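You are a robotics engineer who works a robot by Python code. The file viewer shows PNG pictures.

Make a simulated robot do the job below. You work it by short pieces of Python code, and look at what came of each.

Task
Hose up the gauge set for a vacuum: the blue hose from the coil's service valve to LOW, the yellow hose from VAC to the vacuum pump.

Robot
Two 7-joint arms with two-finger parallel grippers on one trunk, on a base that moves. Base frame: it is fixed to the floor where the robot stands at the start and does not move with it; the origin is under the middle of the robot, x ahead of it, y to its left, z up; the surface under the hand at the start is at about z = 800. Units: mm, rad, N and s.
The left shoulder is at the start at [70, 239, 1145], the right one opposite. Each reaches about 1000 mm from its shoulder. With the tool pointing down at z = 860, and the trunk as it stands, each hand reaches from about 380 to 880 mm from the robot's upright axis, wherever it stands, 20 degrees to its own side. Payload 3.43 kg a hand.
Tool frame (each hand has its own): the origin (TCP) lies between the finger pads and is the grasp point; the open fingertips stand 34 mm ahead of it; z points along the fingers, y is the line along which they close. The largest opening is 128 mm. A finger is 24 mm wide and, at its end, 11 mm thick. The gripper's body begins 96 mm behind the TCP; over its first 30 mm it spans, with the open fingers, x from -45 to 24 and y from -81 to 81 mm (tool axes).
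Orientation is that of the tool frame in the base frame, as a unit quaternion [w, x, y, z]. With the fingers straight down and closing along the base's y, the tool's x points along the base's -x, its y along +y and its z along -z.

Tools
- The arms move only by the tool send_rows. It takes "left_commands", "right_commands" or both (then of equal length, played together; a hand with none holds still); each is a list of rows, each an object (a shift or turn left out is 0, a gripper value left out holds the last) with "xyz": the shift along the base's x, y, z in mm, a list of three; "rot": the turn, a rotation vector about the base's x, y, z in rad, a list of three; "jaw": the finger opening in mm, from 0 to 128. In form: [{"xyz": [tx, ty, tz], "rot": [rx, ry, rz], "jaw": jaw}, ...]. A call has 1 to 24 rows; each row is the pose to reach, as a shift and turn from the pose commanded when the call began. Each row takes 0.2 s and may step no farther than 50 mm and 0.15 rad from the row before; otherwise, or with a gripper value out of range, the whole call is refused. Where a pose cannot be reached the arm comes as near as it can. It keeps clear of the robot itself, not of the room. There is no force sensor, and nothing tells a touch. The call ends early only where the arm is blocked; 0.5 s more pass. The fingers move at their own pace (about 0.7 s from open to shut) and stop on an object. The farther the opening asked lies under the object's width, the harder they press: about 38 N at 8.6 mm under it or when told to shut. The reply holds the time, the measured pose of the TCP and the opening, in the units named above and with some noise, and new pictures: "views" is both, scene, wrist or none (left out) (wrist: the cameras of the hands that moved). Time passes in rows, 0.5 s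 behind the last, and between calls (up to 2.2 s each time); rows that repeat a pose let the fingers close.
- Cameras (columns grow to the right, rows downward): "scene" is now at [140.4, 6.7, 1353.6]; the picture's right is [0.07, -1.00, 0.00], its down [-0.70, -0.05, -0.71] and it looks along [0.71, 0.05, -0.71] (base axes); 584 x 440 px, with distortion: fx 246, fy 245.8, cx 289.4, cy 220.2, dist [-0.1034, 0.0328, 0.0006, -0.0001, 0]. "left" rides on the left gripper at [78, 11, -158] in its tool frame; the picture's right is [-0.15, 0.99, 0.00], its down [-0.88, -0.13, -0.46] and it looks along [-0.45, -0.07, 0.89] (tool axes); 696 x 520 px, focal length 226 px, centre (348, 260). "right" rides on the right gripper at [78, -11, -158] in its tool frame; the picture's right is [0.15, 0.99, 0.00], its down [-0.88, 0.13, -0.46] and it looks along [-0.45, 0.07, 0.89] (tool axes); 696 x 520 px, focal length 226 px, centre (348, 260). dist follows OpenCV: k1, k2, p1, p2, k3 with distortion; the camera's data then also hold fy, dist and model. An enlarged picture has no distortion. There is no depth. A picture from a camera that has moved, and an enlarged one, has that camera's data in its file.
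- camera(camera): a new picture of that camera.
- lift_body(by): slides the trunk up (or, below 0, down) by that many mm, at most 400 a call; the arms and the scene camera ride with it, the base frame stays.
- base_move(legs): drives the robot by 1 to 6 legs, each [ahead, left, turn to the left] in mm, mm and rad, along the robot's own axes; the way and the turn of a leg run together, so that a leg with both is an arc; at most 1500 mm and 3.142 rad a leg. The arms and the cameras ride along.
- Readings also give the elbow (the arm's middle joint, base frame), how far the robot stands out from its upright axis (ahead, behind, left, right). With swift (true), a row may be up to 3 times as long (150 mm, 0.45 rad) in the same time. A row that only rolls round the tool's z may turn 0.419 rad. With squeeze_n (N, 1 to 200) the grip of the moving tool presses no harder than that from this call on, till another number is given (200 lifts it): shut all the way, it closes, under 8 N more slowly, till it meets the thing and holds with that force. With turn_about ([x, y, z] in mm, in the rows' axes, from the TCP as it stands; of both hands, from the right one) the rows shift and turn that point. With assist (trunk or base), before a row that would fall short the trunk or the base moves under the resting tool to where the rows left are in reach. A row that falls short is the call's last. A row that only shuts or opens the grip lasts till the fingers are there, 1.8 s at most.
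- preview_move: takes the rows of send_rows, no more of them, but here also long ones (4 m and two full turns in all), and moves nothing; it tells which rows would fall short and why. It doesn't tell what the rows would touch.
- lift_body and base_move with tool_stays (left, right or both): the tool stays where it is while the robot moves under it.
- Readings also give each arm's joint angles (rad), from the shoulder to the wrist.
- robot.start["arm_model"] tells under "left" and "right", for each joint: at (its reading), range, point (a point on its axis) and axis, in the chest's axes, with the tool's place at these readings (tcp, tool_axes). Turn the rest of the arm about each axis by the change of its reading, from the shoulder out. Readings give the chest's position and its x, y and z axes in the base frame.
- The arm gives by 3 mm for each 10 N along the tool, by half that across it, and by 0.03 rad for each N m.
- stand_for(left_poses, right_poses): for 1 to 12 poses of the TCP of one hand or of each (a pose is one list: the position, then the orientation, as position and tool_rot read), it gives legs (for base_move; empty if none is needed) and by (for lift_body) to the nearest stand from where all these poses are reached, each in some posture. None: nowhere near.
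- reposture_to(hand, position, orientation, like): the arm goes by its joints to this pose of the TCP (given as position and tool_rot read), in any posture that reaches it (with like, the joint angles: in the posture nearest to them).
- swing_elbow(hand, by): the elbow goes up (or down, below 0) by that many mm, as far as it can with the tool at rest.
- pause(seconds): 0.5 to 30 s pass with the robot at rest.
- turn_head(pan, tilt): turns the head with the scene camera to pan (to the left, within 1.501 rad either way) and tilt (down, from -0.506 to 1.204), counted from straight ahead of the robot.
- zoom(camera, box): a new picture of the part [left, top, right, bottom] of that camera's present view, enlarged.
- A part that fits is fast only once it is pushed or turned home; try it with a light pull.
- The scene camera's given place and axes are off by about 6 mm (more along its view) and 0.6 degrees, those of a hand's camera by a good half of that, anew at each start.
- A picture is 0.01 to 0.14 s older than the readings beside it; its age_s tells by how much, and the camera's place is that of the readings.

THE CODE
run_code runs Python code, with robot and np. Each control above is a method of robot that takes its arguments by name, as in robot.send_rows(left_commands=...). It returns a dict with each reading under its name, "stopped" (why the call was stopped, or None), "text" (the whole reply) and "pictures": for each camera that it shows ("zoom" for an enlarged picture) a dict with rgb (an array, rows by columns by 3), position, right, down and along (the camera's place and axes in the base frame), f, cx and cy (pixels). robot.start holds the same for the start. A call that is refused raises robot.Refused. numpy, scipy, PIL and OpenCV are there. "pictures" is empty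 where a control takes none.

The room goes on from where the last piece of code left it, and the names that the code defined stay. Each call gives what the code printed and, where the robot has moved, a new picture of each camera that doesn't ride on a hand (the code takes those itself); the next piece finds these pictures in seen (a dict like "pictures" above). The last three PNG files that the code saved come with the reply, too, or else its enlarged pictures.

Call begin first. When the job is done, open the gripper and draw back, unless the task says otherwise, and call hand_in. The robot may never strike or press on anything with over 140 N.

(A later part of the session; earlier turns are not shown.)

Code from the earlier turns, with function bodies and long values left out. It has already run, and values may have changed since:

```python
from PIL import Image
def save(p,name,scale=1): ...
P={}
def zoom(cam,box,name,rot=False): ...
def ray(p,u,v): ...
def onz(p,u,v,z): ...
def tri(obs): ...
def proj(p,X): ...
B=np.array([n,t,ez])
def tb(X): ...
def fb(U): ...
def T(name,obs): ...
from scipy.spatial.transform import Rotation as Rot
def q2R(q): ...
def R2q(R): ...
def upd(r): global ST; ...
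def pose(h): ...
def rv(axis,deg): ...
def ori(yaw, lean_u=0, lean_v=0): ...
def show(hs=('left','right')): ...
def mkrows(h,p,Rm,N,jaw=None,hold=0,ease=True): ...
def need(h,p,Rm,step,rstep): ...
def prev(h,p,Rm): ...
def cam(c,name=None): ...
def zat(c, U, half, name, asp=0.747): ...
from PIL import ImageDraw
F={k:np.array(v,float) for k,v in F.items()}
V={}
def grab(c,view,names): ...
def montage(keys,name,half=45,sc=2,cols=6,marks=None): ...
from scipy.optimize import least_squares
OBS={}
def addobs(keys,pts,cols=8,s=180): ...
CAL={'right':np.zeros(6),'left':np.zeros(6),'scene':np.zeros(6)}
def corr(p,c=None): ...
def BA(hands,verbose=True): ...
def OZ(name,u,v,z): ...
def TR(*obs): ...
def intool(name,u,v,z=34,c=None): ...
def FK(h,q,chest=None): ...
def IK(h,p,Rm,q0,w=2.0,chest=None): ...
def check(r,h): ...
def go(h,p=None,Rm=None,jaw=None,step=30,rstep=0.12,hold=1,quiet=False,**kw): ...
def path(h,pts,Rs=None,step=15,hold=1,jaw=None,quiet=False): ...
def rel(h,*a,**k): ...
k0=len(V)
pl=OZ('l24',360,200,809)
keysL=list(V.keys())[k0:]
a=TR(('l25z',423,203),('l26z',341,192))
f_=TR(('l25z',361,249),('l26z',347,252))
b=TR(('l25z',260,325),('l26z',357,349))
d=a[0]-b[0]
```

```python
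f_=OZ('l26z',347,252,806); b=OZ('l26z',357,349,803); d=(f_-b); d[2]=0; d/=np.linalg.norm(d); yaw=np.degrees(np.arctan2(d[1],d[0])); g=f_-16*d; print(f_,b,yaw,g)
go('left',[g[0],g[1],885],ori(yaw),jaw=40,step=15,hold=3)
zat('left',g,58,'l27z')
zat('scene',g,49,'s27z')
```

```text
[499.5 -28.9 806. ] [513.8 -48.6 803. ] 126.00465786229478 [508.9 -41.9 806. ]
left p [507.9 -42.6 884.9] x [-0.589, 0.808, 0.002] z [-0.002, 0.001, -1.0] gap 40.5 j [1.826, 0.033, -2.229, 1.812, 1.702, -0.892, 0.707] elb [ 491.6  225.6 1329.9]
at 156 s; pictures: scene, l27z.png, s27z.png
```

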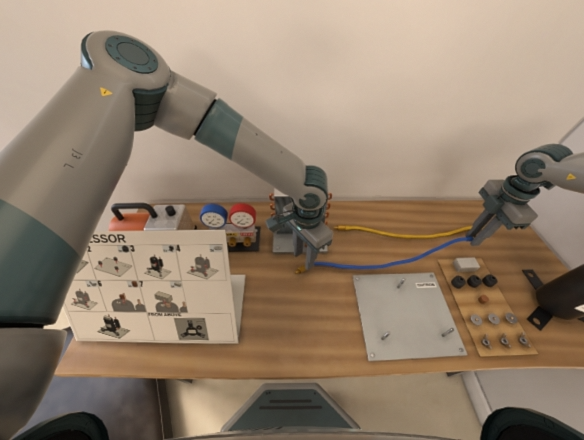

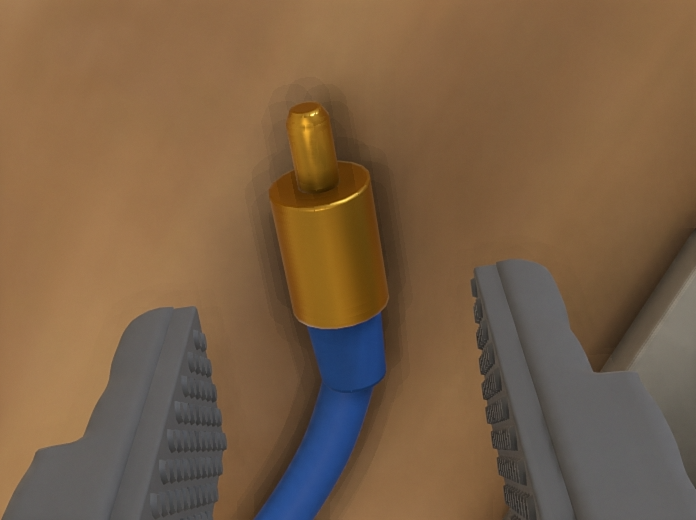

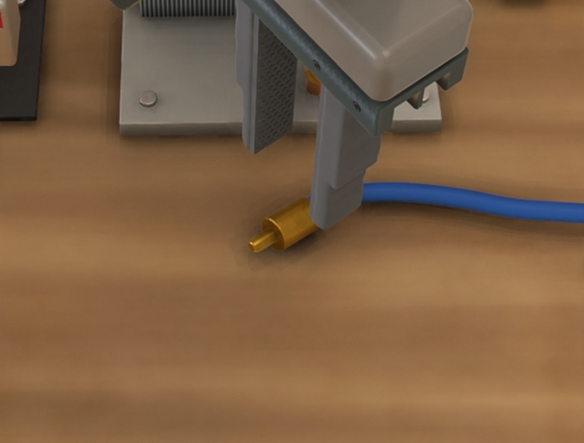

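```python
def circ(c,d,r,N=180):
    e1=np.cross(d,[0,0,1.]); e1/=np.linalg.norm(e1); e2=np.cross(d,e1); a=np.linspace(0,2*np.pi,N)
    return c+r*(np.outer(np.cos(a),e1)+np.outer(np.sin(a),e2))
def projb(q,U):
    X=np.atleast_2d(U)@B-q['position']; w=X@q['along']
    return np.c_[q['cx']+q['f']*(X@q['right'])/w,q['cy']+q['f']*(X@q['down'])/w]
def dirv(yaw,pit): y,p=np.radians([yaw,pit]); return np.array([np.cos(y)*np.cos(p),np.sin(y)*np.cos(p),np.sin(p)])
def d2poly(pl,pt):
    a=pl[:-1];b=pl[1:];ab=b-a; s=np.clip(((pt-a)*ab).sum(1)/((ab*ab).sum(1)+1e-12),0,1); dd=a+ab*s[:,None]-pt
    i=np.argmin((dd*dd).sum(1)); return np.linalg.norm(dd[i])*np.sign(ab[i,0]*dd[i,1]-ab[i,1]*dd[i,0])
def fitplug(obs,c0,yaw,pit=0):
    # obs: list of (picture, dict(front=[..], rear=[..], tip=(u,v)))
    def f(x):
        c=x[:3];d=dirv(x[3],x[4]);out=[]
        for nm,o in obs:
            q=corr(P[nm])
            for k,s in (('front',0),('rear',-24)):
                pl=projb(q,circ(c+s*d,d,9))
                out+=[d2poly(pl,np.array(pt,float)) for pt in o.get(k,[])]
            for k,s in (('tip',14),('fc',0),('rc',-24),('bc',-40)):
                if k in o: out+=list(projb(q,c+s*d)[0]-o[k])
        return np.array(out)
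    s=least_squares(f,np.r_[c0,yaw,pit]); sd=np.sqrt(np.diag(np.linalg.pinv(s.jac.T@s.jac)))
    print('front centre',s.x[:3],'yaw %.1f pitch %.1f'%tuple(s.x[3:]),'rms px %.1f'%np.sqrt((s.fun**2).mean()),'sd',sd)
    return s.x[:3],dirv(*s.x[3:]),s.x[3],s.x[4]
def overlay(nm,c,d,out,extra=()):
    q=corr(P[nm]); im=Image.fromarray(P[nm]['rgb']); dr=ImageDraw.Draw(im)
    for cc,dd,r in [(c,d,9),(c-24*d,d,9),(c+14*d,d,2.4),(c,d,3.75)]+list(extra):
        dr.line([tuple(p) for p in projb(q,circ(cc,dd,r))],fill=(0,255,0))
    im.save(out)
o27=dict(front=[(269,193),(371,176),(345,161),(322,209),(295,208),(352,199),(283,175)],rear=[(298,319),(389,301),(345,327),(320,328),(372,318)],tip=(305,108))
c,d,yaw,pit=fitplug([('l27z',o27)],f_,126,5)
overlay('l27z',c,d,'o.png')
o25=dict(front=[(339,203),(385,293),(388,275),(350,268),(333,222)],rear=[(235,292),(282,364),(250,337)],tip=(423,203))
fitplug([('l25z',o25)],f_,126,5)
c2=fitplug([('l25z',o25),('l27z',o27)],f_,126,5)
```

```text
front centre [494.4 -28.9 811.3] yaw 127.1 pitch 10.2 rms px 0.6 sd [0.2 0.3 1.  0.4 0.6]
front centre [500.3 -29.2 805.1] yaw 125.9 pitch 8.9 rms px 0.6 sd [0.8 0.1 1.2 0.6 0.8]
front centre [494.8 -29.2 812.1] yaw 126.8 pitch 11.9 rms px 4.2 sd [0.1 0.1 0.2 0.3 0.4]
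at 156 s; pictures: o.png
```

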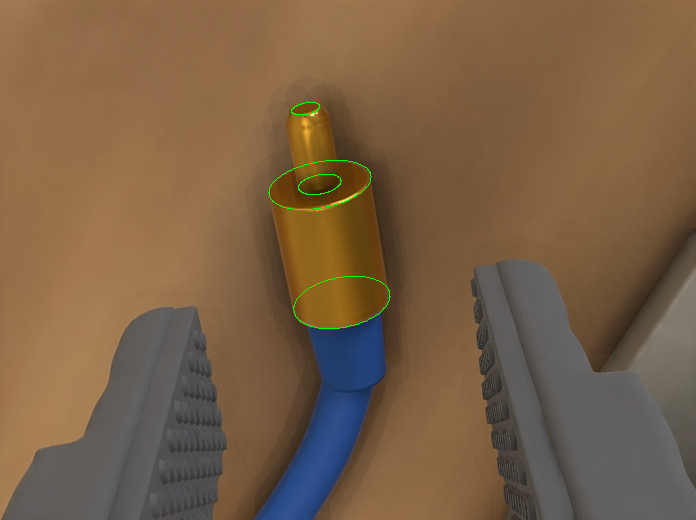

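```python
def orid(d):
    x=np.array(d,float); y=np.cross(x,[0,0,1.]); y/=np.linalg.norm(y); z=np.cross(x,y); return np.array([x,y,z]).T
print(orid([1,0,0]),ori(0))
Rg=orid(d); cg=c.copy(); cg[2]=813.1
pg=cg-17*d-25.3*Rg[:,2]; print(pg)
go('left',pg-14*Rg[:,2],Rg,jaw=34,step=10,hold=3)
zat('left',cg-8*d,58,'l28z')
```

```text
[[ 1.  0.  0.]
 [ 0. -1.  0.]
 [ 0.  0. -1.]] [[ 1.  0.  0.]
 [ 0. -1.  0.]
 [ 0.  0. -1.]]
[507.2 -45.8 835. ]
left p [508.9 -46.9 849. ] x [-0.593, 0.787, 0.172] z [-0.102, 0.138, -0.985] gap 34.6 j [1.724, -0.051, -2.232, 1.618, 1.841, -1.044, 0.576] elb [ 494.2  189.6 1287.6]
at 158 s; pictures: scene, l28z.png
```

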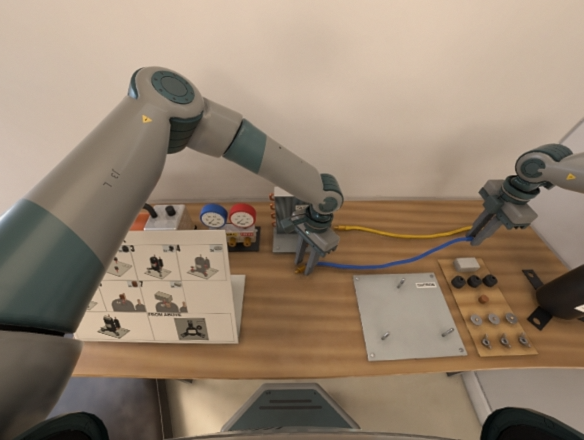

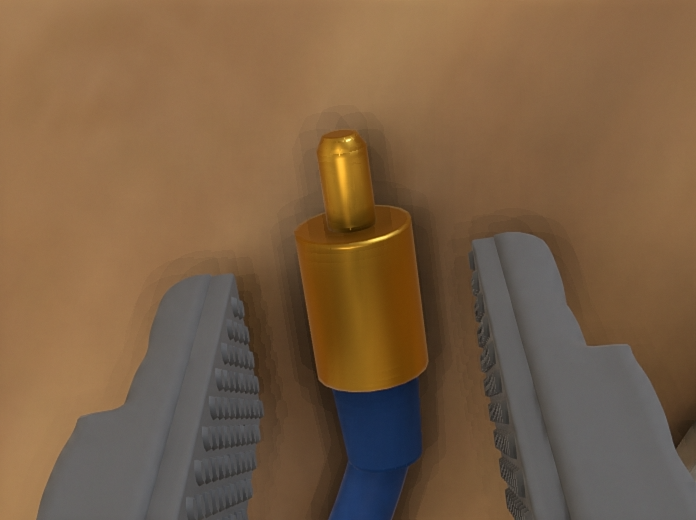

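```python
def inhand(nm,c,d):
    pt,Rm=P[nm]['tool']; ct=Rm.T@(c-pt); dt=Rm.T@d
    print('in tool: front',ct,'yaw %.1f tip-down %.1f'%(np.degrees(np.arctan2(dt[1],dt[0])),np.degrees(np.arcsin(dt[2])))); return ct,dt
o=dict(front=[(295,235),(411,216),(390,206),(355,244),(325,245),(390,235),(310,219)],rear=[(318,378),(428,364),(370,390),(340,391),(402,383)],tip=(340,134))
c,d,yaw,pit=fitplug([('l28z',o)],c,yaw,pit); ct,dt=inhand('l28z',c,d)
print([intool('l28z',u,v) for u,v in [(233,275),(472,240)]])
Rm=pose('left')[1]
rel('left',Rm@[ct[0]-17,0,12.0],step=4,hold=2)
zat('left',c-8*d,58,'l29z')
rel('left',[0,0,0],N=1,hold=0,jaw=0)
zat('left',c-8*d,58,'l30z')
```

```text
front centre [494.6 -27.8 810.1] yaw 126.3 pitch 9.1 rms px 0.5 sd [0.1 0.1 0.7 0.3 0.5]
in tool: front [16.8 -0.  42.4] yaw 0.7 tip-down 0.8
[array([ 14.4, -18.4,  34. ]), array([14.7, 17.5, 34. ])]
left p [507.  -44.8 837.2] x [-0.595, 0.785, 0.172] z [-0.102, 0.138, -0.985] gap 34.6 j [1.669, -0.031, -2.201, 1.609, 1.777, -1.077, 0.597] elb [ 500.1  197.1 1267.2]
left p [507.1 -44.7 837.4] x [-0.595, 0.785, 0.174] z [-0.104, 0.139, -0.985] gap 16.3 j [1.669, -0.031, -2.201, 1.609, 1.778, -1.077, 0.595] elb [ 500.1  197.1 1267.2]
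at 160 s; pictures: scene, l29z.png, l30z.png
```

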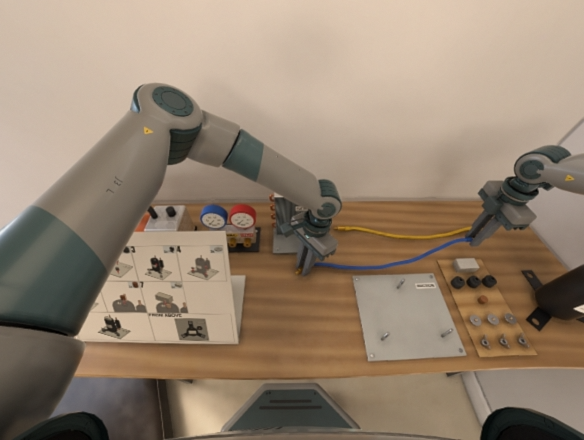

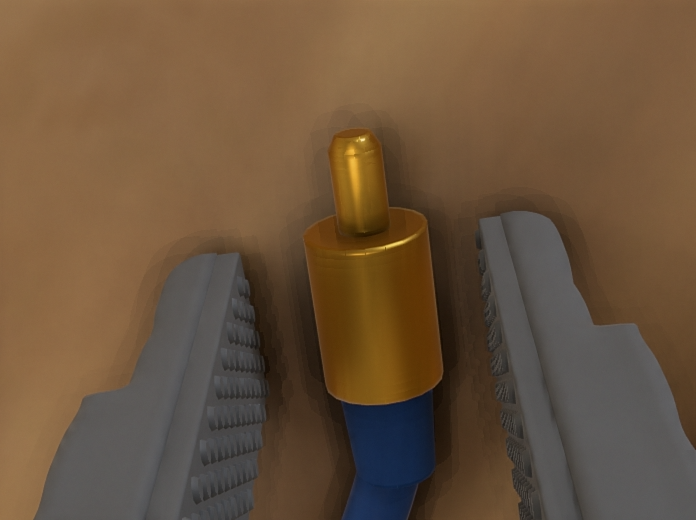

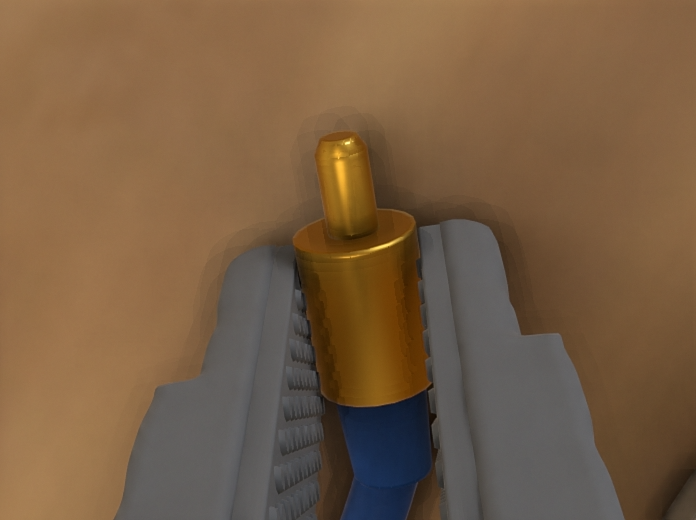

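```python
o=dict(front=[(293,241),(416,219),(390,209),(356,253),(325,254),(392,241),(308,223)],rear=[(322,394),(430,381),(375,406),(345,406),(404,400)],tip=(339,136))
c,d,yaw,pit=fitplug([('l30z',o)],c,yaw,pit); ct,dt=inhand('l30z',c,d)
rel('left',[0,0,0],N=1,hold=0,jaw=28)
Rm=pose('left')[1]
rel('left',Rm@[-2.5,0,1.8],N=2,hold=2)
rel('left',[0,0,0],N=1,hold=0,jaw=0)
zat('left',c-8*d,58,'l31z')
```

```text
front centre [495.1 -26.9 810.8] yaw 126.9 pitch 9.9 rms px 0.8 sd [0.1 0.1 0.6 0.3 0.5]
in tool: front [16.5  1.1 30. ] yaw 0.2 tip-down 0.1
left p [507.1 -44.7 837.5] x [-0.592, 0.786, 0.176] z [-0.104, 0.142, -0.984] gap 28.3 j [1.669, -0.031, -2.199, 1.607, 1.78, -1.079, 0.593] elb [ 500.1  197.1 1267.2]
left p [507.9 -46.3 836.4] x [-0.591, 0.787, 0.178] z [-0.106, 0.144, -0.984] gap 28.3 j [1.662, -0.035, -2.199, 1.595, 1.782, -1.082, 0.585] elb [ 497.6  196.1 1266. ]
left p [509.7 -47.5 834.7] x [-0.592, 0.786, 0.178] z [-0.107, 0.142, -0.984] gap 16.5 j [1.66, -0.037, -2.197, 1.59, 1.785, -1.086, 0.581] elb [ 498.8  194.7 1262.8]
at 162 s; pictures: scene, l31z.png
```

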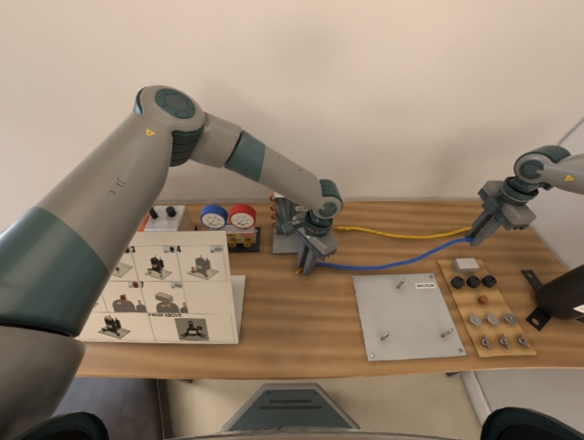

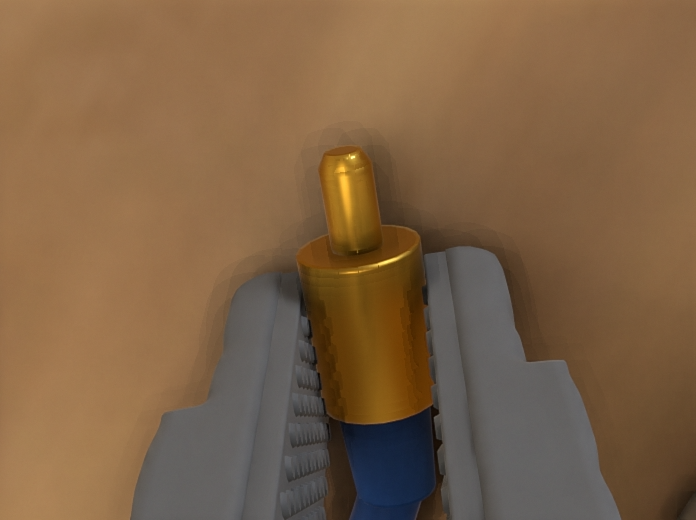

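```python
def path2(ways,step=15,rstep=0.08,hold=1,quiet=False):
    # ways: list of (pL,RL,pR,RR)
    cur={h:pose(h) for h in ('left','right')}; base=dict(cur); rows=[]
    for w in ways:
        tg={'left':(np.array(w[0],float),w[1]),'right':(np.array(w[2],float),w[3])}
        dr={h:Rot.from_matrix(tg[h][1]@cur[h][1].T).as_rotvec() for h in tg}
        N=max([1]+[int(np.ceil(np.linalg.norm(tg[h][0]-cur[h][0])/step)) for h in tg]+[int(np.ceil(np.linalg.norm(dr[h])/rstep)) for h in tg])
        for k in range(1,N+1): rows.append({h:(cur[h][0]+(tg[h][0]-cur[h][0])*k/N,Rot.from_rotvec(dr[h]*k/N).as_matrix()@cur[h][1]) for h in tg})
        cur=tg
    rows+=[rows[-1]]*hold
    while rows:
        ch,rows=rows[:24],rows[24:]
        kw={h+'_commands':[{'xyz':fb(x[h][0]-base[h][0]).tolist(),'rot':fb(Rot.from_matrix(x[h][1]@base[h][1].T).as_rotvec()).tolist()} for x in ch] for h in base}
        r=upd(robot.send_rows(**kw)); check(r,'left'); base=ch[-1]
    if not quiet: show()
pl,Rl=pose('left'); pr,Rr=pose('right')
path2([(pl+[-5,-3,40],Rl,pr+[0,5,30],Rr),([500,-40,1020],ori(90),[520,-515,1020],ori(-90))])
P['s32']=cam('scene'); save(P['s32'],'s32.png')
path2([([515,0,1020],ori(60),[520,-450,1020],ori(-60)),([520,20,1020],ori(30),[520,-335,1020],ori(-30))])
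```

```text
left p [ 501.1  -40.2 1018.9] x [0.002, 1.0, -0.001] z [-0.004, -0.001, -1.0] gap 16.5 j [1.923, 0.157, -1.96, 1.883, 1.824, -1.161, 0.035] elb [ 475.   275.  1382.4]
right p [ 519.3 -515.2 1019.3] x [-0.002, -1.0, -0.004] z [0.002, 0.004, -1.0] gap 16.3 j [1.984, 1.299, -2.047, 1.833, -1.489, 1.464, 2.075] elb [ 203.8 -643.  1291.3]
left p [ 519.2   20.3 1021.4] x [0.866, 0.501, -0.005] z [-0.006, -0.001, -1.0] gap 16.5 j [1.862, 0.316, -1.908, 1.93, 1.758, -1.251, -1.079] elb [ 473.   339.4 1359.4]
right p [ 521.8 -333.2 1021.8] x [0.865, -0.502, 0.003] z [0.008, 0.008, -1.0] gap 16.3 j [1.923, 1.025, -2.002, 2.065, -1.477, 1.365, 1.515] elb [ 304.  -593.3 1325.6]
at 170 s; pictures: scene, s32.png
```

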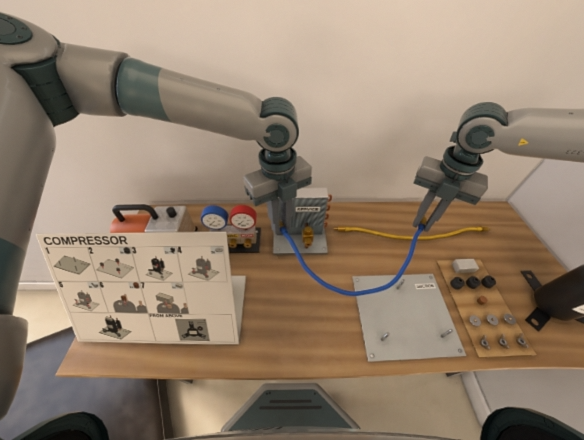

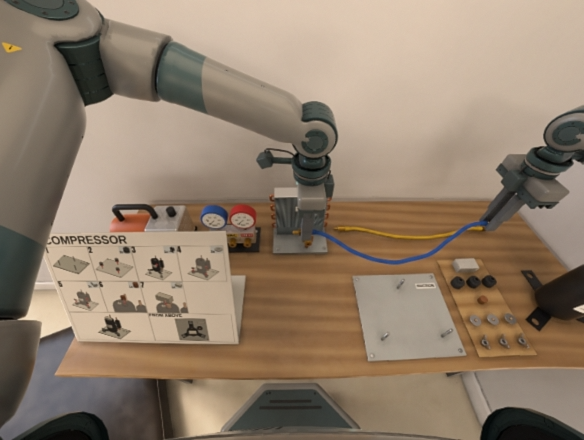

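```python
path2([([520,25,1010],ori(0.5),[520,-225,1010],ori(0.5))])
upd(robot.pause(seconds=1))
cam('right','r33'); cam('left','l33')
pl,Rl=pose('left'); pr,Rr=pose('right')
zat('right',pl+Rl@[10,0,27],58,'r33L'); zat('left',pr+Rr@[10,0,27],58,'l33R')
zat('right',pr+Rr@[10,0,27],58,'r33R'); zat('left',pl+Rl@[10,0,27],58,'l33L')
def multi(names,out,cols=2,sc=1):
    ims=[Image.fromarray(P[k]['rgb']) for k in names]; w=max(i.width for i in ims); h=max(i.height for i in ims)
    M=Image.new('RGB',(w*cols,h*((len(ims)+cols-1)//cols)))
    for i,im in enumerate(ims): M.paste(im,((i%cols)*w,(i//cols)*h))
    M.save(out)
multi(['r33','l33'],'m1.png'); multi(['r33L','l33R'],'m2.png'); multi(['r33R','l33L'],'m3.png')
```

```text
left p [ 519.7   24.4 1009.8] x [1.0, 0.011, -0.001] z [-0.001, -0.008, -1.0] gap 16.4 j [1.824, 0.339, -1.888, 1.943, 1.714, -1.264, -1.583] elb [ 478.4  350.8 1339.7]
right p [ 519.2 -224.4 1009.4] x [1.0, 0.009, 0.01] z [0.01, -0.003, -1.0] gap 16.3 j [1.876, 0.784, -1.976, 2.107, -1.489, 1.306, 1.258] elb [ 380.6 -522.9 1334.9]
at 173 s; pictures: scene, m1.png, m2.png, m3.png
```

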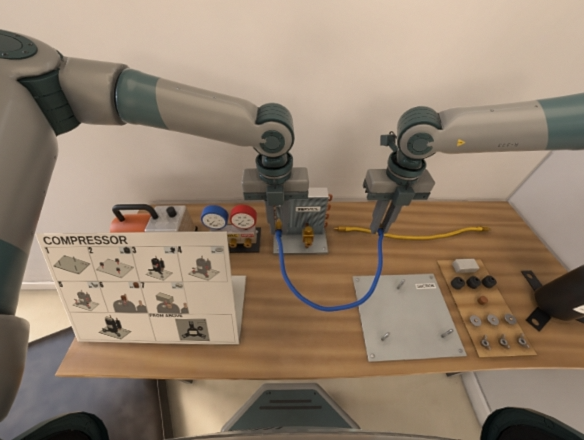

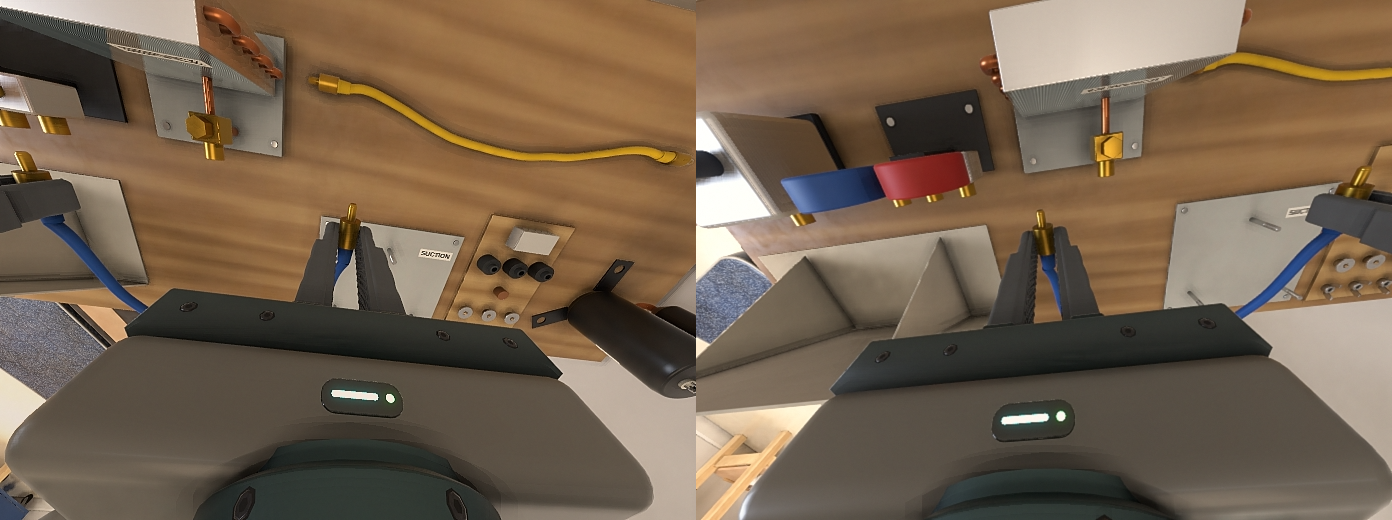

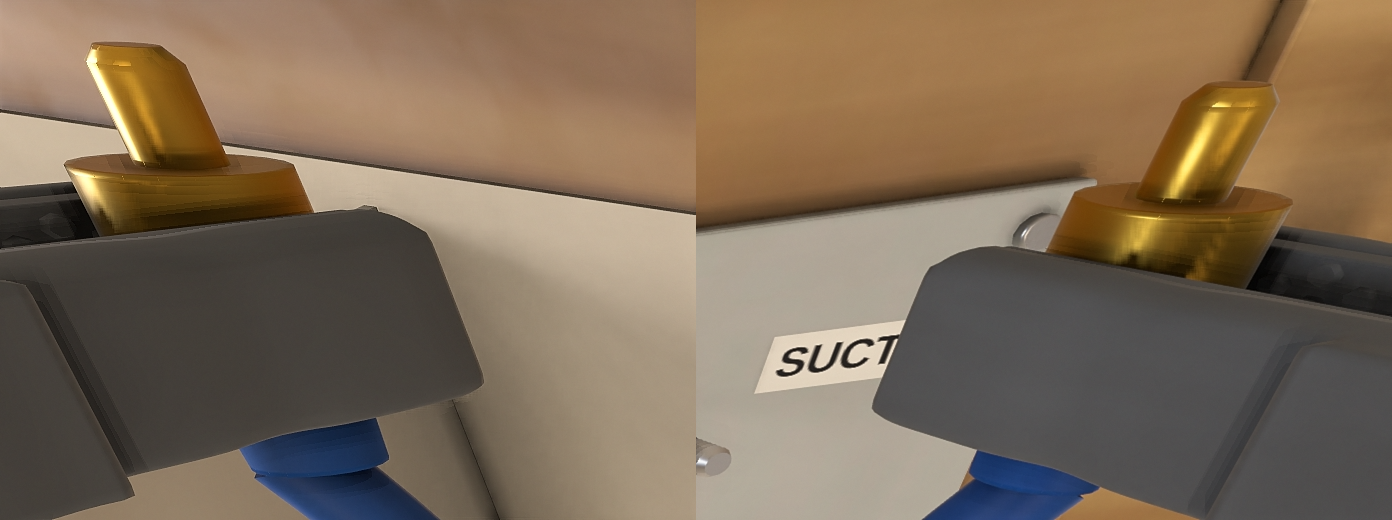

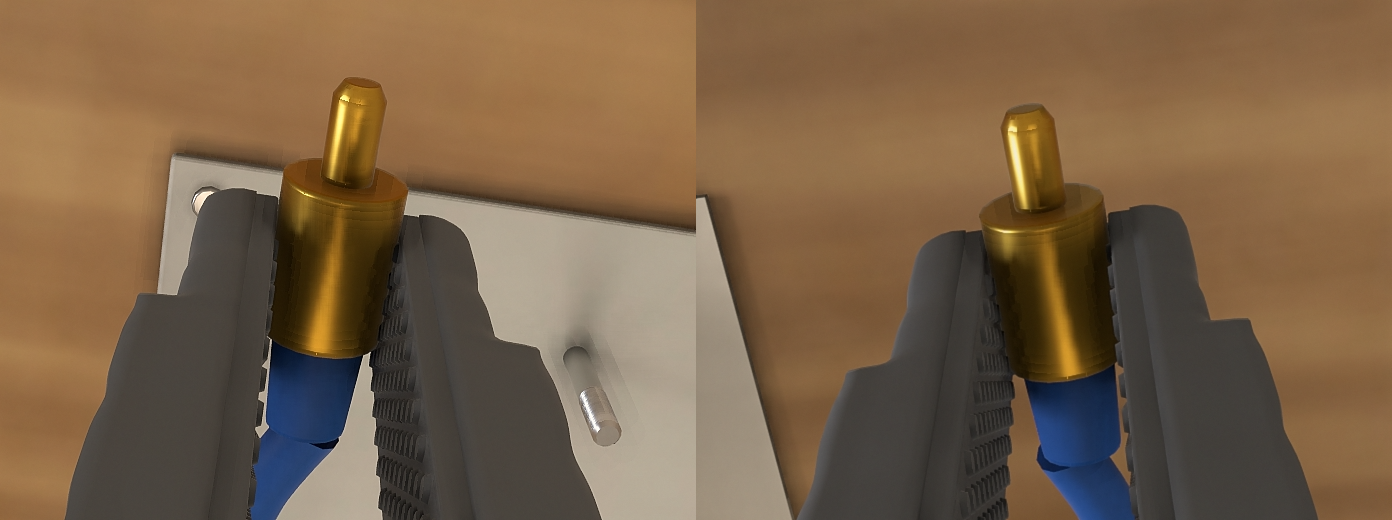

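```python
oRR=dict(front=[(283,171),(408,187),(305,159),(345,202),(310,194),(385,203),(390,171)],rear=[(272,342),(377,347),(322,357),(295,353),(355,358)],tip=(362,82))
oRL=dict(tip=(545,85),front=[(380,191),(596,203),(414,184),(564,191)])
oLL=dict(front=[(284,215),(407,193),(384,184),(347,226),(314,228),(299,199)],rear=[(313,370),(419,360),(364,381)],tip=(330,108))
oLR=dict(tip=(127,45),front=[(65,162),(294,167),(100,154),(250,157)])
c,d,_,_=fitplug([('r33R',oRR)],pr+Rr@[17,0,28],0); ctR,dtR=inhand('r33R',c,d)
c,d,_,_=fitplug([('r33R',oRR),('l33R',oRL)],pr+Rr@[17,0,28],0); inhand('r33R',c,d)
c,d,_,_=fitplug([('l33L',oLL)],pl+Rl@[17,0,28],0); ctL,dtL=inhand('l33L',c,d)
c,d,_,_=fitplug([('l33L',oLL),('r33L',oLR)],pl+Rl@[17,0,28],0); inhand('l33L',c,d)
for a,b in ((('r33R',362,82),('l33R',545,85)),(('l33L',330,108),('r33L',127,45))): print(TR(a,b))
# gripper's rear outline, from the scene camera
zat('scene',pl+[0,0,130],70,'s33z')
```

```text
front centre [ 539.  -222.8  983.2] yaw 0.3 pitch 2.9 rms px 0.7 sd [0.2 0.1 0.6 0.3 0.5]
in tool: front [19.4 -1.3 26.3] yaw 0.1 tip-down -2.4
front centre [ 540.6 -222.7  985.3] yaw 3.1 pitch 4.3 rms px 8.0 sd [0.  0.1 0.1 0.3 0.3]
in tool: front [21.1 -1.4 24.3] yaw -2.7 tip-down -3.8
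front centre [541.2  24.8 979.9] yaw 3.7 pitch -37.1 rms px 2.8 sd [0.3 0.1 0.7 0.5 0.5]
in tool: front [21.3 -0.1 29.9] yaw -3.5 tip-down 37.0
front centre [540.7  24.7 981. ] yaw -0.1 pitch 2.3 rms px 7.4 sd [0.1 0.1 0.1 0.3 0.4]
in tool: front [20.9 -0.1 28.7] yaw 0.8 tip-down -2.3
(array([ 554.8, -222.8,  984.8]), array([1.6, 1.6]))
(array([554.3,  24.9, 982.1]), array([1.6, 1.6]))
at 173 s; pictures: s33z.png
```

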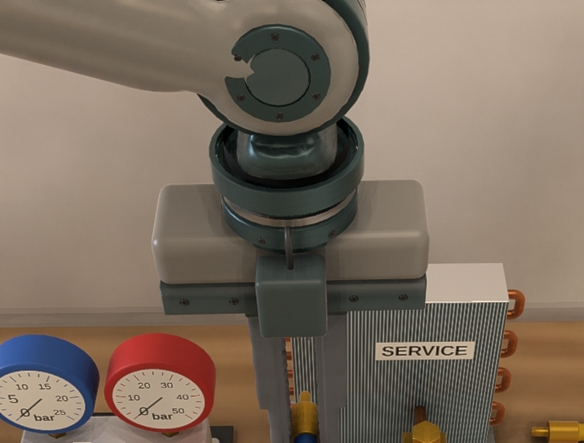

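```python
k0=len(V)
grab('left','f',['cL','cR','sp','mR','sp2']); grab('right','H',['cL','cR','sp','sp2','mR'])
keysN=list(V.keys())[k0:]
montage(keysN,'m.png',cols=8)
```

```text
at 173 s; pictures: m.png
```

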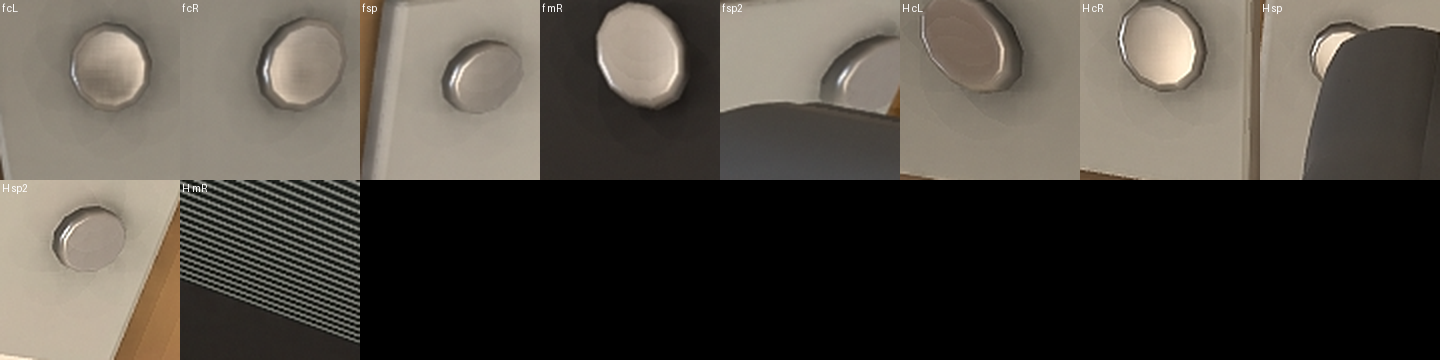

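```python
addobs(keysN,[(111,66),(301,63),(483,76),(642,54),(972,42),(1162,45),(89,238)])
# nominal camera in tool
NOM={}
for h in ('left','right'):
    ps=[];Rs=[]
    for z in list(V.values())+list(P.values()):
        if z.get('hand')==h and 'tool' in z:
            pt,Rm=z['tool']; ps.append(Rm.T@(tb(z['position'])-pt)); Rs.append(Rm.T@B@np.array([z['right'],z['down'],z['along']]).T)
    NOM[h]=(np.median(ps,0),Rot.from_matrix(np.array(Rs)).mean().as_matrix()); print(h,NOM[h][0],np.std(ps,0))
def campose_tool(z):
    # tool pose (bench frame) that belongs to this picture's own camera data
    A=B@np.array([z['right'],z['down'],z['along']]).T; A=Rot.from_matrix(A).as_matrix()
    Rm=A@NOM[z['hand']][1].T; return tb(z['position'])-Rm@NOM[z['hand']][0],Rm
for nm,key,uv in (('r33R',('H','tipR'),(362,82)),('l33R',('f','tipR'),(545,85)),('l33L',('f','tipL'),(330,108)),('r33L',('H','tipL'),(127,45))):
    V[key]=P[nm]; OBS[key]=uv
F['tipR']=np.array([554.,-222,984]); F['tipL']=np.array([554.,25,982])
FT=[('r3z',534,279,1,1,128.1),('r3z',510,356,-1,1,128.1),('r3z',35,206,1,-1,128.1),('r3z',35,292,-1,-1,128.1),('r11z',222,220,1,-1,36.4),('r11z',473,257,1,1,36.4),
    ('l28z',233,275,1,-1,34.6),('l28z',472,240,1,1,34.6),('l27z',196,307,1,-1,40.5),('l27z',475,267,1,1,40.5),('l26z',630,343,1,1,127.7),('l11z',93,32,1,-1,127.7),('l11z',133,165,-1,-1,127.7)]
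def BA2():
    hands=['right','left']; names=sorted({k[1] for k in OBS}); views=sorted({k[0] for k in OBS})
    n1=12+3*len(names); n2=n1+6*len(views)
    def res(x):
        cal={h:x[6*i:6*i+6] for i,h in enumerate(hands)}; pts={k:x[12+3*i:][:3] for i,k in enumerate(names)}; vw={k:x[n1+6*i:][:6] for i,k in enumerate(views)}
        w,e,zt=x[n2:]; out=[]
        for key,uv in OBS.items():
            z=V[key]; q=corr(z,cal[z['hand']]+vw[key[0]]); X=fb(pts[key[1]])
            out+=list((proj(q,X)-uv)*((X-q['position'])@q['along'])/q['f']/0.25)
        for nm,u,v,sx,sy,gap in FT:
            z=P[nm]; pt,Rm=campose_tool(z); X=fb(pt+Rm@[sx*w,sy*(gap/2+e),zt]); q=corr(z,cal[z['hand']])
            out+=list((proj(q,X)-(u,v))*200/q['f']/0.5)
        out+=[(w-11.5)/.5,(e-.7)/.3,(zt-33.5)/.7]
        for h in hands: out+=list(cal[h][:3]/3)+list(cal[h][3:]/5)
        for k in views: out+=list(vw[k][:3]/0.7)+list(vw[k][3:]/2.5)
        for k in names: out+=list((pts[k]-F[k])/100)
        return np.array(out)
    x0=np.concatenate([CAL[h] for h in hands]+[F[k] for k in names]+[np.zeros(6*len(views)),[11.5,.7,33.5]])
    s=least_squares(res,x0); x=s.x; sd=np.sqrt(np.diag(np.linalg.inv(s.jac.T@s.jac)))
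    for i,h in enumerate(hands): CAL[h]=x[6*i:6*i+6]; print(h,CAL[h],sd[6*i:6*i+6])
    for i,k in enumerate(names): F[k]=x[12+3*i:][:3]; print(k,F[k],sd[12+3*i:][:3])
    for i,k in enumerate(views): print('view',k,x[n1+6*i:][:6])
    print('finger',x[n2:],'rms',np.sqrt((s.fun[:2*len(OBS)]**2).mean())*.25, s.fun[2*len(OBS):][:2*len(FT)]*.5)
BA2()
```

```text
left [  77.    11.1 -158.7] [1.2 0.8 1. ]
right [  77.   -11.5 -159.5] [0.7 0.8 0.7]
right [ 0.   2.6  0.1 -1.5  3.1  0.2] [0.3 0.5 0.9 1.7 1.5 1.8]
left [-0.7 -2.2  0.1 -6.4 -2.  -2.1] [0.4 0.5 0.8 1.8 1.7 1.9]
HIGH [553.4 119.5 868.5] [0.6 0.6 1.1]
LOW [553.  207.6 868.8] [0.7 0.7 1.1]
VAC [553.3 163.4 868.6] [0.6 0.6 1.1]
cL [578.8  33.8 811.6] [0.5 0.5 1.2]
cR [ 578.9 -111.   811.9] [0.4 0.4 1.2]
mR [653.6 108.8 805.5] [0.8 0.8 1.6]
pump [546.6 349.  868.7] [0.9 1.1 1.2]
sp [ 472.4 -198.1  804.9] [0.4 0.5 1.2]
sp2 [ 472.7 -424.2  804.8] [0.8 1.4 1.5]
tipL [552.1  25.6 982.8] [0.5 0.5 1. ]
tipR [ 552.1 -222.9  984.4] [0.5 0.6 1. ]
valve [553.4 -56.2 869. ] [0.4 0.3 1. ]
view A [-0.1  0.4  0.1 -1.4 -1.8 -0. ]
view B [-0.4  0.2  0.9 -0.5  0.4 -0.1]
view C [-0.  -0.2 -0.1  0.3  0.2 -0. ]
view D [ 0.1 -0.4 -0.1  0.3  1.2 -0.8]
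view E [ 0.3  0.1 -0.7  1.6  0.9  1. ]
view H [-0.   0.5 -0.1 -2.2 -0.1  0.5]
view a [-0.   0.4  0.2 -2.6  0.2  0.4]
view b [-0.4 -0.1 -0.4  0.3 -0.3 -0.5]
view c [ 0.4 -0.3 -0.2  1.3  1.  -0.7]
view d [ 0.3 -0.2 -0.4  0.4  1.1  0.6]
view e [-0.4 -0.3  0.2  1.3 -1.4 -0.4]
view f [-0.1  0.5  0.7 -2.8 -1.5 -0.1]
finger [11.5  0.7 33.3] rms 0.09705036007448378 [ 0.  -0.3 -0.1 -0.1 -0.1  0.1 -0.2 -0.2  0.2  0.2  0.2  0.   0.  -0.1  0.   0.1 -0.  -0.  -0.1  0.1  0.1 -0.  -0.1 -0.1  0.2 -0. ]
at 173 s; pictures: none, as the robot has not moved
```

```python
print('poster corner',TR(('l24',657,169),('l22',165,189)))
print('poster far corner',OZ('l22',479,138,1056))
print('gauge',TR(('l24',566,262),('l22',271,237)))
def inhand(nm,c,d):
    pt,Rm=campose_tool(P[nm]); ct=Rm.T@(c-pt); dt=Rm.T@d
    print('in tool: front',ct,'yaw %.1f tip-down %.1f'%(np.degrees(np.arctan2(dt[1],dt[0])),np.degrees(np.arcsin(dt[2])))); return ct,dt
c,d,_,_=fitplug([('r33R',oRR)],pr+Rr@[19,0,26],0,2); inhand('r33R',c,d)
c,d,_,_=fitplug([('r33R',oRR),('l33R',oRL)],c,0,2); ctR,dtR=inhand('r33R',c,d)
c,d,_,_=fitplug([('l33L',oLL)],pl+Rl@[19,0,27],0,5); inhand('l33L',c,d)
c,d,_,_=fitplug([('l33L',oLL),('r33L',oLR)],c,0,2); ctL,dtL=inhand('l33L',c,d)
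path2([([520,25,945],ori(0),[515,-205,935],ori(0))],step=12)
```

```text
poster corner (array([ 449.7,  126.6, 1063.8]), array([1.2, 1.2]))
poster far corner [ 448.7  552.3 1056. ]
gauge (array([577.8, 203.3, 953.8]), array([2.1, 2.1]))
front centre [ 539.  -222.8  983.8] yaw 0.3 pitch 2.9 rms px 0.7 sd [0.2 0.1 0.6 0.3 0.5]
in tool: front [18.4  0.  24.8] yaw 0.2 tip-down -2.4
front centre [ 539.4 -222.7  984.9] yaw 0.3 pitch 3.2 rms px 0.9 sd [0.  0.1 0.1 0.3 0.3]
in tool: front [18.8 -0.1 23.7] yaw 0.2 tip-down -2.8
front centre [538.8  25.  981.5] yaw 0.6 pitch 0.1 rms px 0.6 sd [0.3 0.1 0.7 0.4 0.5]
in tool: front [16.  -0.3 28.3] yaw 0.1 tip-down -0.1
front centre [539.   25.  982.6] yaw 1.1 pitch 0.4 rms px 1.4 sd [0.  0.1 0.1 0.3 0.3]
in tool: front [16.3 -0.3 27.2] yaw -0.4 tip-down -0.4
left p [516.7  25.6 944.5] x [1.0, -0.004, 0.004] z [0.004, 0.001, -1.0] gap 16.4 j [1.742, 0.314, -1.957, 1.937, 1.599, -1.206, -1.553] elb [ 482.3  341.6 1305.6]
right p [ 515.6 -205.4  934.1] x [1.0, 0.006, -0.003] z [-0.003, -0.004, -1.0] gap 16.3 j [1.758, 0.723, -2.033, 2.091, -1.62, 1.213, 1.335] elb [ 404.  -498.3 1295.1]
at 175 s; pictures: scene
```

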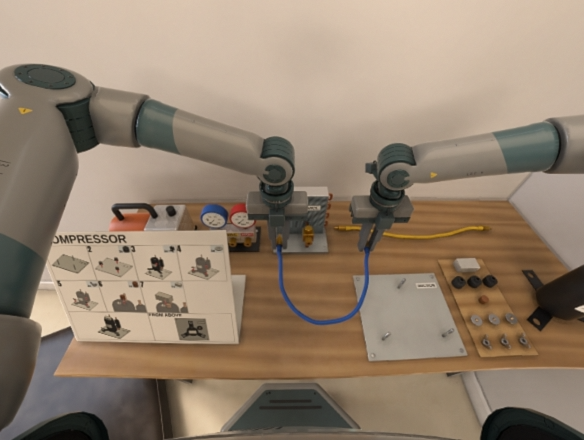

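```python
def aim(ct,dt,front,yaw=0.2):
    # tool pose that puts the plug's front centre at 'front', its axis level along yaw
    Rp=orid(dirv(yaw,0)); x=dt/np.linalg.norm(dt); y=np.array([0,1.,0]); y=y-x*(x@y); y/=np.linalg.norm(y); Rt=np.array([x,y,np.cross(x,y)]).T
    Rm=Rp@Rt.T; return np.array(front,float)-Rm@ct,Rm
pv,Rv=aim(ctR,dtR,F['valve']+[-14-8,0,0]); print(pv,Rv[:,2])
P['s34']=cam('scene')
path2([([522,90,935],ori(0),[512,-125,920],Rv)],step=10)
cam('right','r34')
path2([([522,148,930],ori(0),pv+[0,0,3],Rv)],step=8)
cam('right','r35'); cam('left','l35'); multi(['r35','l35'],'m1.png')
```

```text
[513.8 -56.4 893.6] [-0. -0. -1.]
left p [524.1  89.3 935.7] x [1.0, -0.002, -0.002] z [-0.002, 0.002, -1.0] gap 16.8 j [1.74, 0.454, -1.995, 1.988, 1.571, -1.192, -1.639] elb [ 464.6  399.4 1300.6]
right p [ 512.5 -124.1  919.8] x [0.999, 0.007, -0.048] z [-0.048, 0.005, -0.999] gap 16.3 j [1.689, 0.538, -1.979, 2.012, -1.581, 1.215, 1.436] elb [ 447.9 -436.1 1278.3]
left p [521.8 148.2 929.1] x [1.0, -0.002, -0.002] z [-0.002, 0.0, -1.0] gap 16.8 j [1.733, 0.588, -2.026, 2.039, 1.525, -1.187, -1.712] elb [ 440.9  452.  1297.3]
right p [513.3 -57.  896.2] x [0.999, 0.004, -0.05] z [-0.05, -0.007, -0.999] gap 16.3 j [1.627, 0.37, -1.97, 1.915, -1.606, 1.201, 1.525] elb [ 481.8 -368.1 1261.1]
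at 181 s; pictures: scene, r35.png, l35.png, m1.png
```

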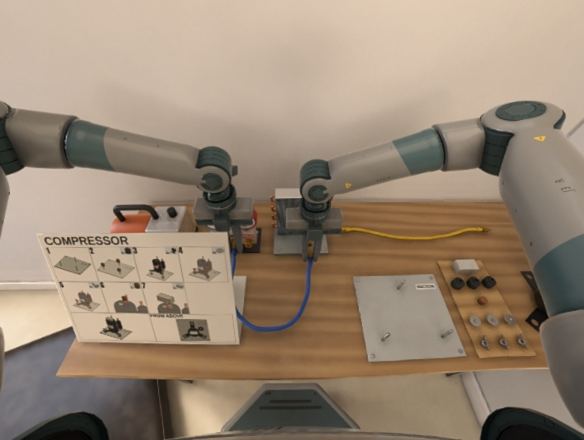

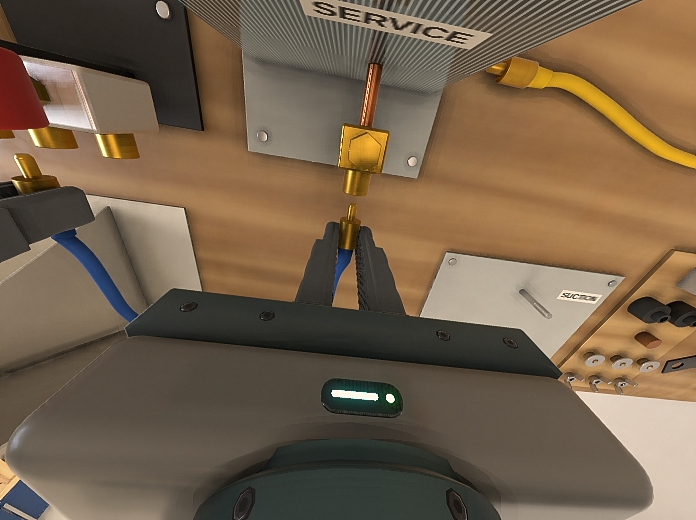

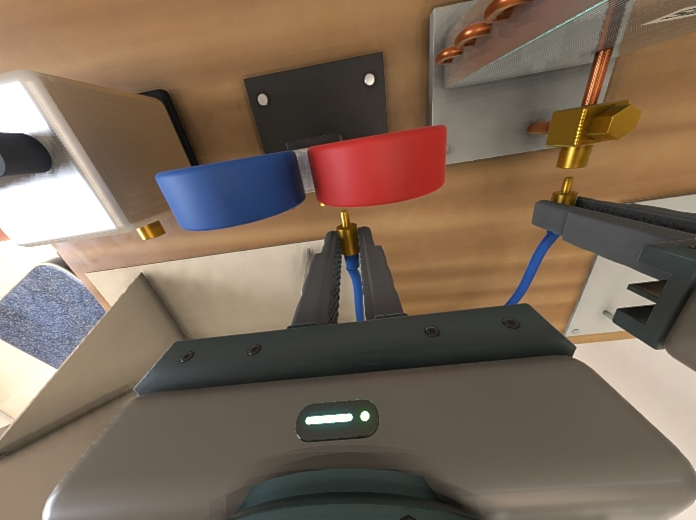

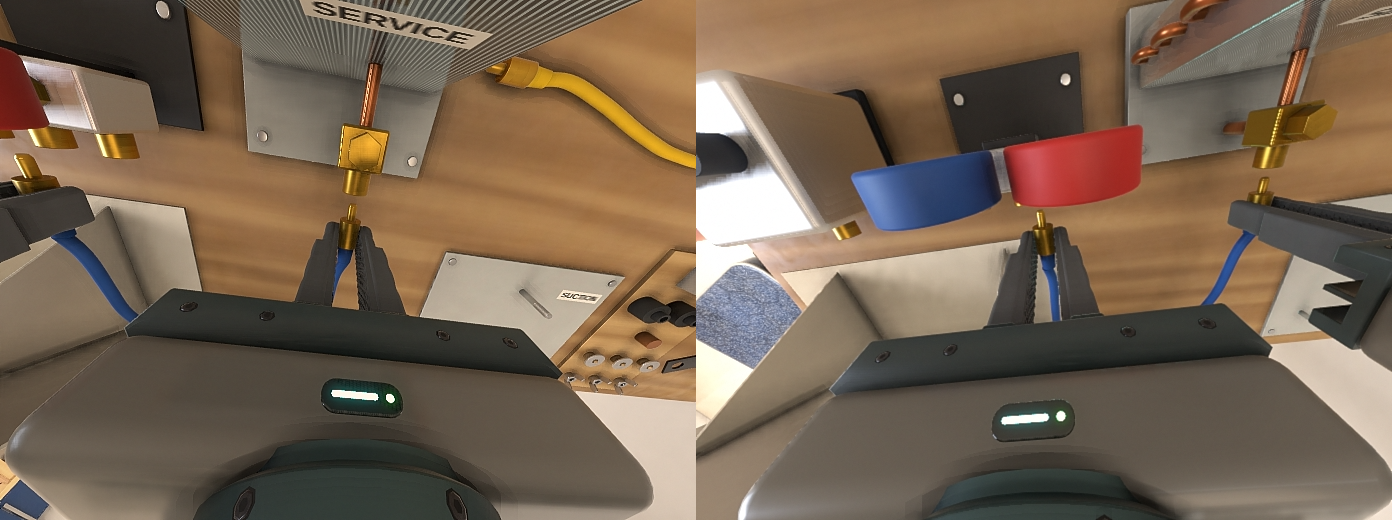

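```python
def look(port,tag):
    U=F[port]+[-6,0,0]
    zat('right',U,58,'r'+tag); zat('left',U,58,'l'+tag)
    multi(['r'+tag,'l'+tag],'m1.png')
upd(robot.pause(seconds=0.5))
look('valve','36')
pl,Rl=pose('left'); zat('left',pl+Rl@[10,0,27],58,'l36L')
zat('scene',F['valve']+[-10,0,0],49,'s36')
multi(['l36L','s36'],'m2.png')
import os
for k in ('r36','l36','l36L','s36'): os.remove(k+'.png')
```

```text
at 182 s; pictures: scene, m1.png, m2.png
```

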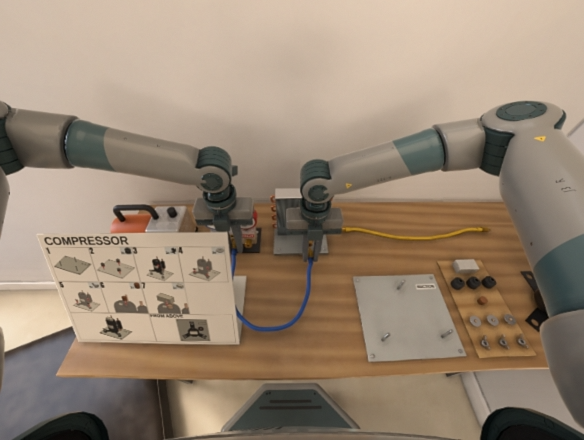

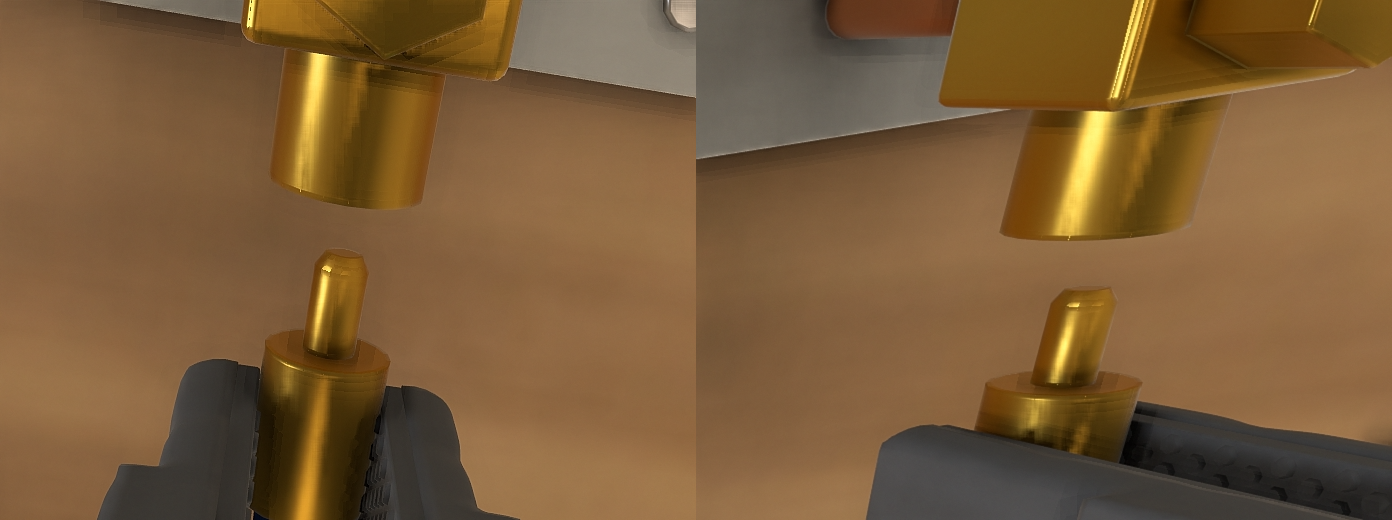

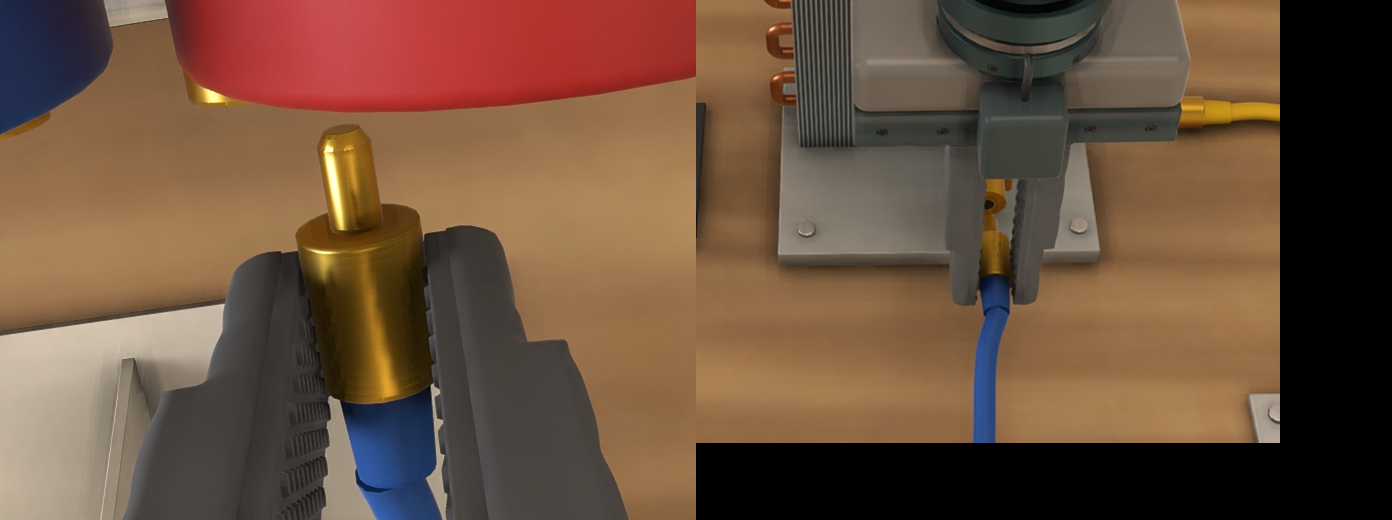

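```python
def fitport(obs,c0,r0=11,d=np.array([1.,0,0]),fixr=False):
    def f(x):
        out=[]
        for nm,o in obs:
            q=corr(P[nm]); pl=projb(q,circ(x[:3],d,x[3]))
            out+=[d2poly(pl,np.array(pt,float)) for pt in o.get('rim',[])]
            for pt in o.get('side',[]):
                # silhouette of the cylinder: the ray passes at one radius from the axis
                oo,dd=ray(q,*pt); oo=tb(oo); dd=tb(dd); nn=np.cross(dd,d); nn/=np.linalg.norm(nn)
                out.append((abs((x[:3]-oo)@nn)-x[3])*q['f']/((fb(x[:3])-q['position'])@q['along']))
            if 'c' in o: out+=list(projb(q,x[:3])[0]-o['c'])
        out.append((x[3]-r0)*(100 if fixr else 2))
        return np.array(out)
    s=least_squares(f,np.r_[c0,r0]); print('port',s.x,'rms px %.1f'%np.sqrt((s.fun**2).mean())); return s.x[:3]
pc=fitport([('r36',dict(rim=[(300,193),(345,205),(390,209)],side=[(272,175),(284,60),(423,198),(442,85)])),('l36',dict(rim=[(340,240),(400,239),(460,233)],side=[(306,230),(334,115),(497,218),(532,105)]))],F['valve'])
c,d,_,_=fitplug([('r36',dict(tip=(341,254),front=[(265,344),(390,362),(325,375),(290,331),(372,345),(295,366),(365,376)])),('l36',dict(tip=(392,290),front=[(290,382),(446,382),(370,391),(325,373),(420,373)]))],pc-[22,0,0],0,0)
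tipp=c+14*d; print('tip',tipp,'offset port-tip',pc-tipp,'port-front',pc-c); print(TR(('r36',341,254),('l36',392,290)))
show()
```

```text
port [554.6 -55.3 873.5  10. ] rms px 5.1
front centre [532.3 -56.5 874.5] yaw 1.0 pitch -3.6 rms px 5.5 sd [0.1 0.1 0.2 0.4 0.4]
tip [546.3 -56.2 873.6] offset port-tip [ 8.3  0.9 -0.1] port-front [22.3  1.2 -1. ]
(array([545.8, -56. , 874.8]), array([1.1, 1.1]))
left p [521.8 148.2 929.1] x [1.0, -0.002, -0.002] z [-0.002, 0.0, -1.0] gap 16.8 j [1.733, 0.588, -2.026, 2.039, 1.525, -1.187, -1.712] elb [ 439.1  450.4 1294.5]
right p [512.5 -57.5 896.5] x [0.999, 0.004, -0.05] z [-0.05, -0.007, -0.999] gap 16.3 j [1.627, 0.37, -1.972, 1.915, -1.606, 1.201, 1.525] elb [ 480.3 -367.8 1261.3]
at 182 s; pictures: none, as the robot has not moved
```

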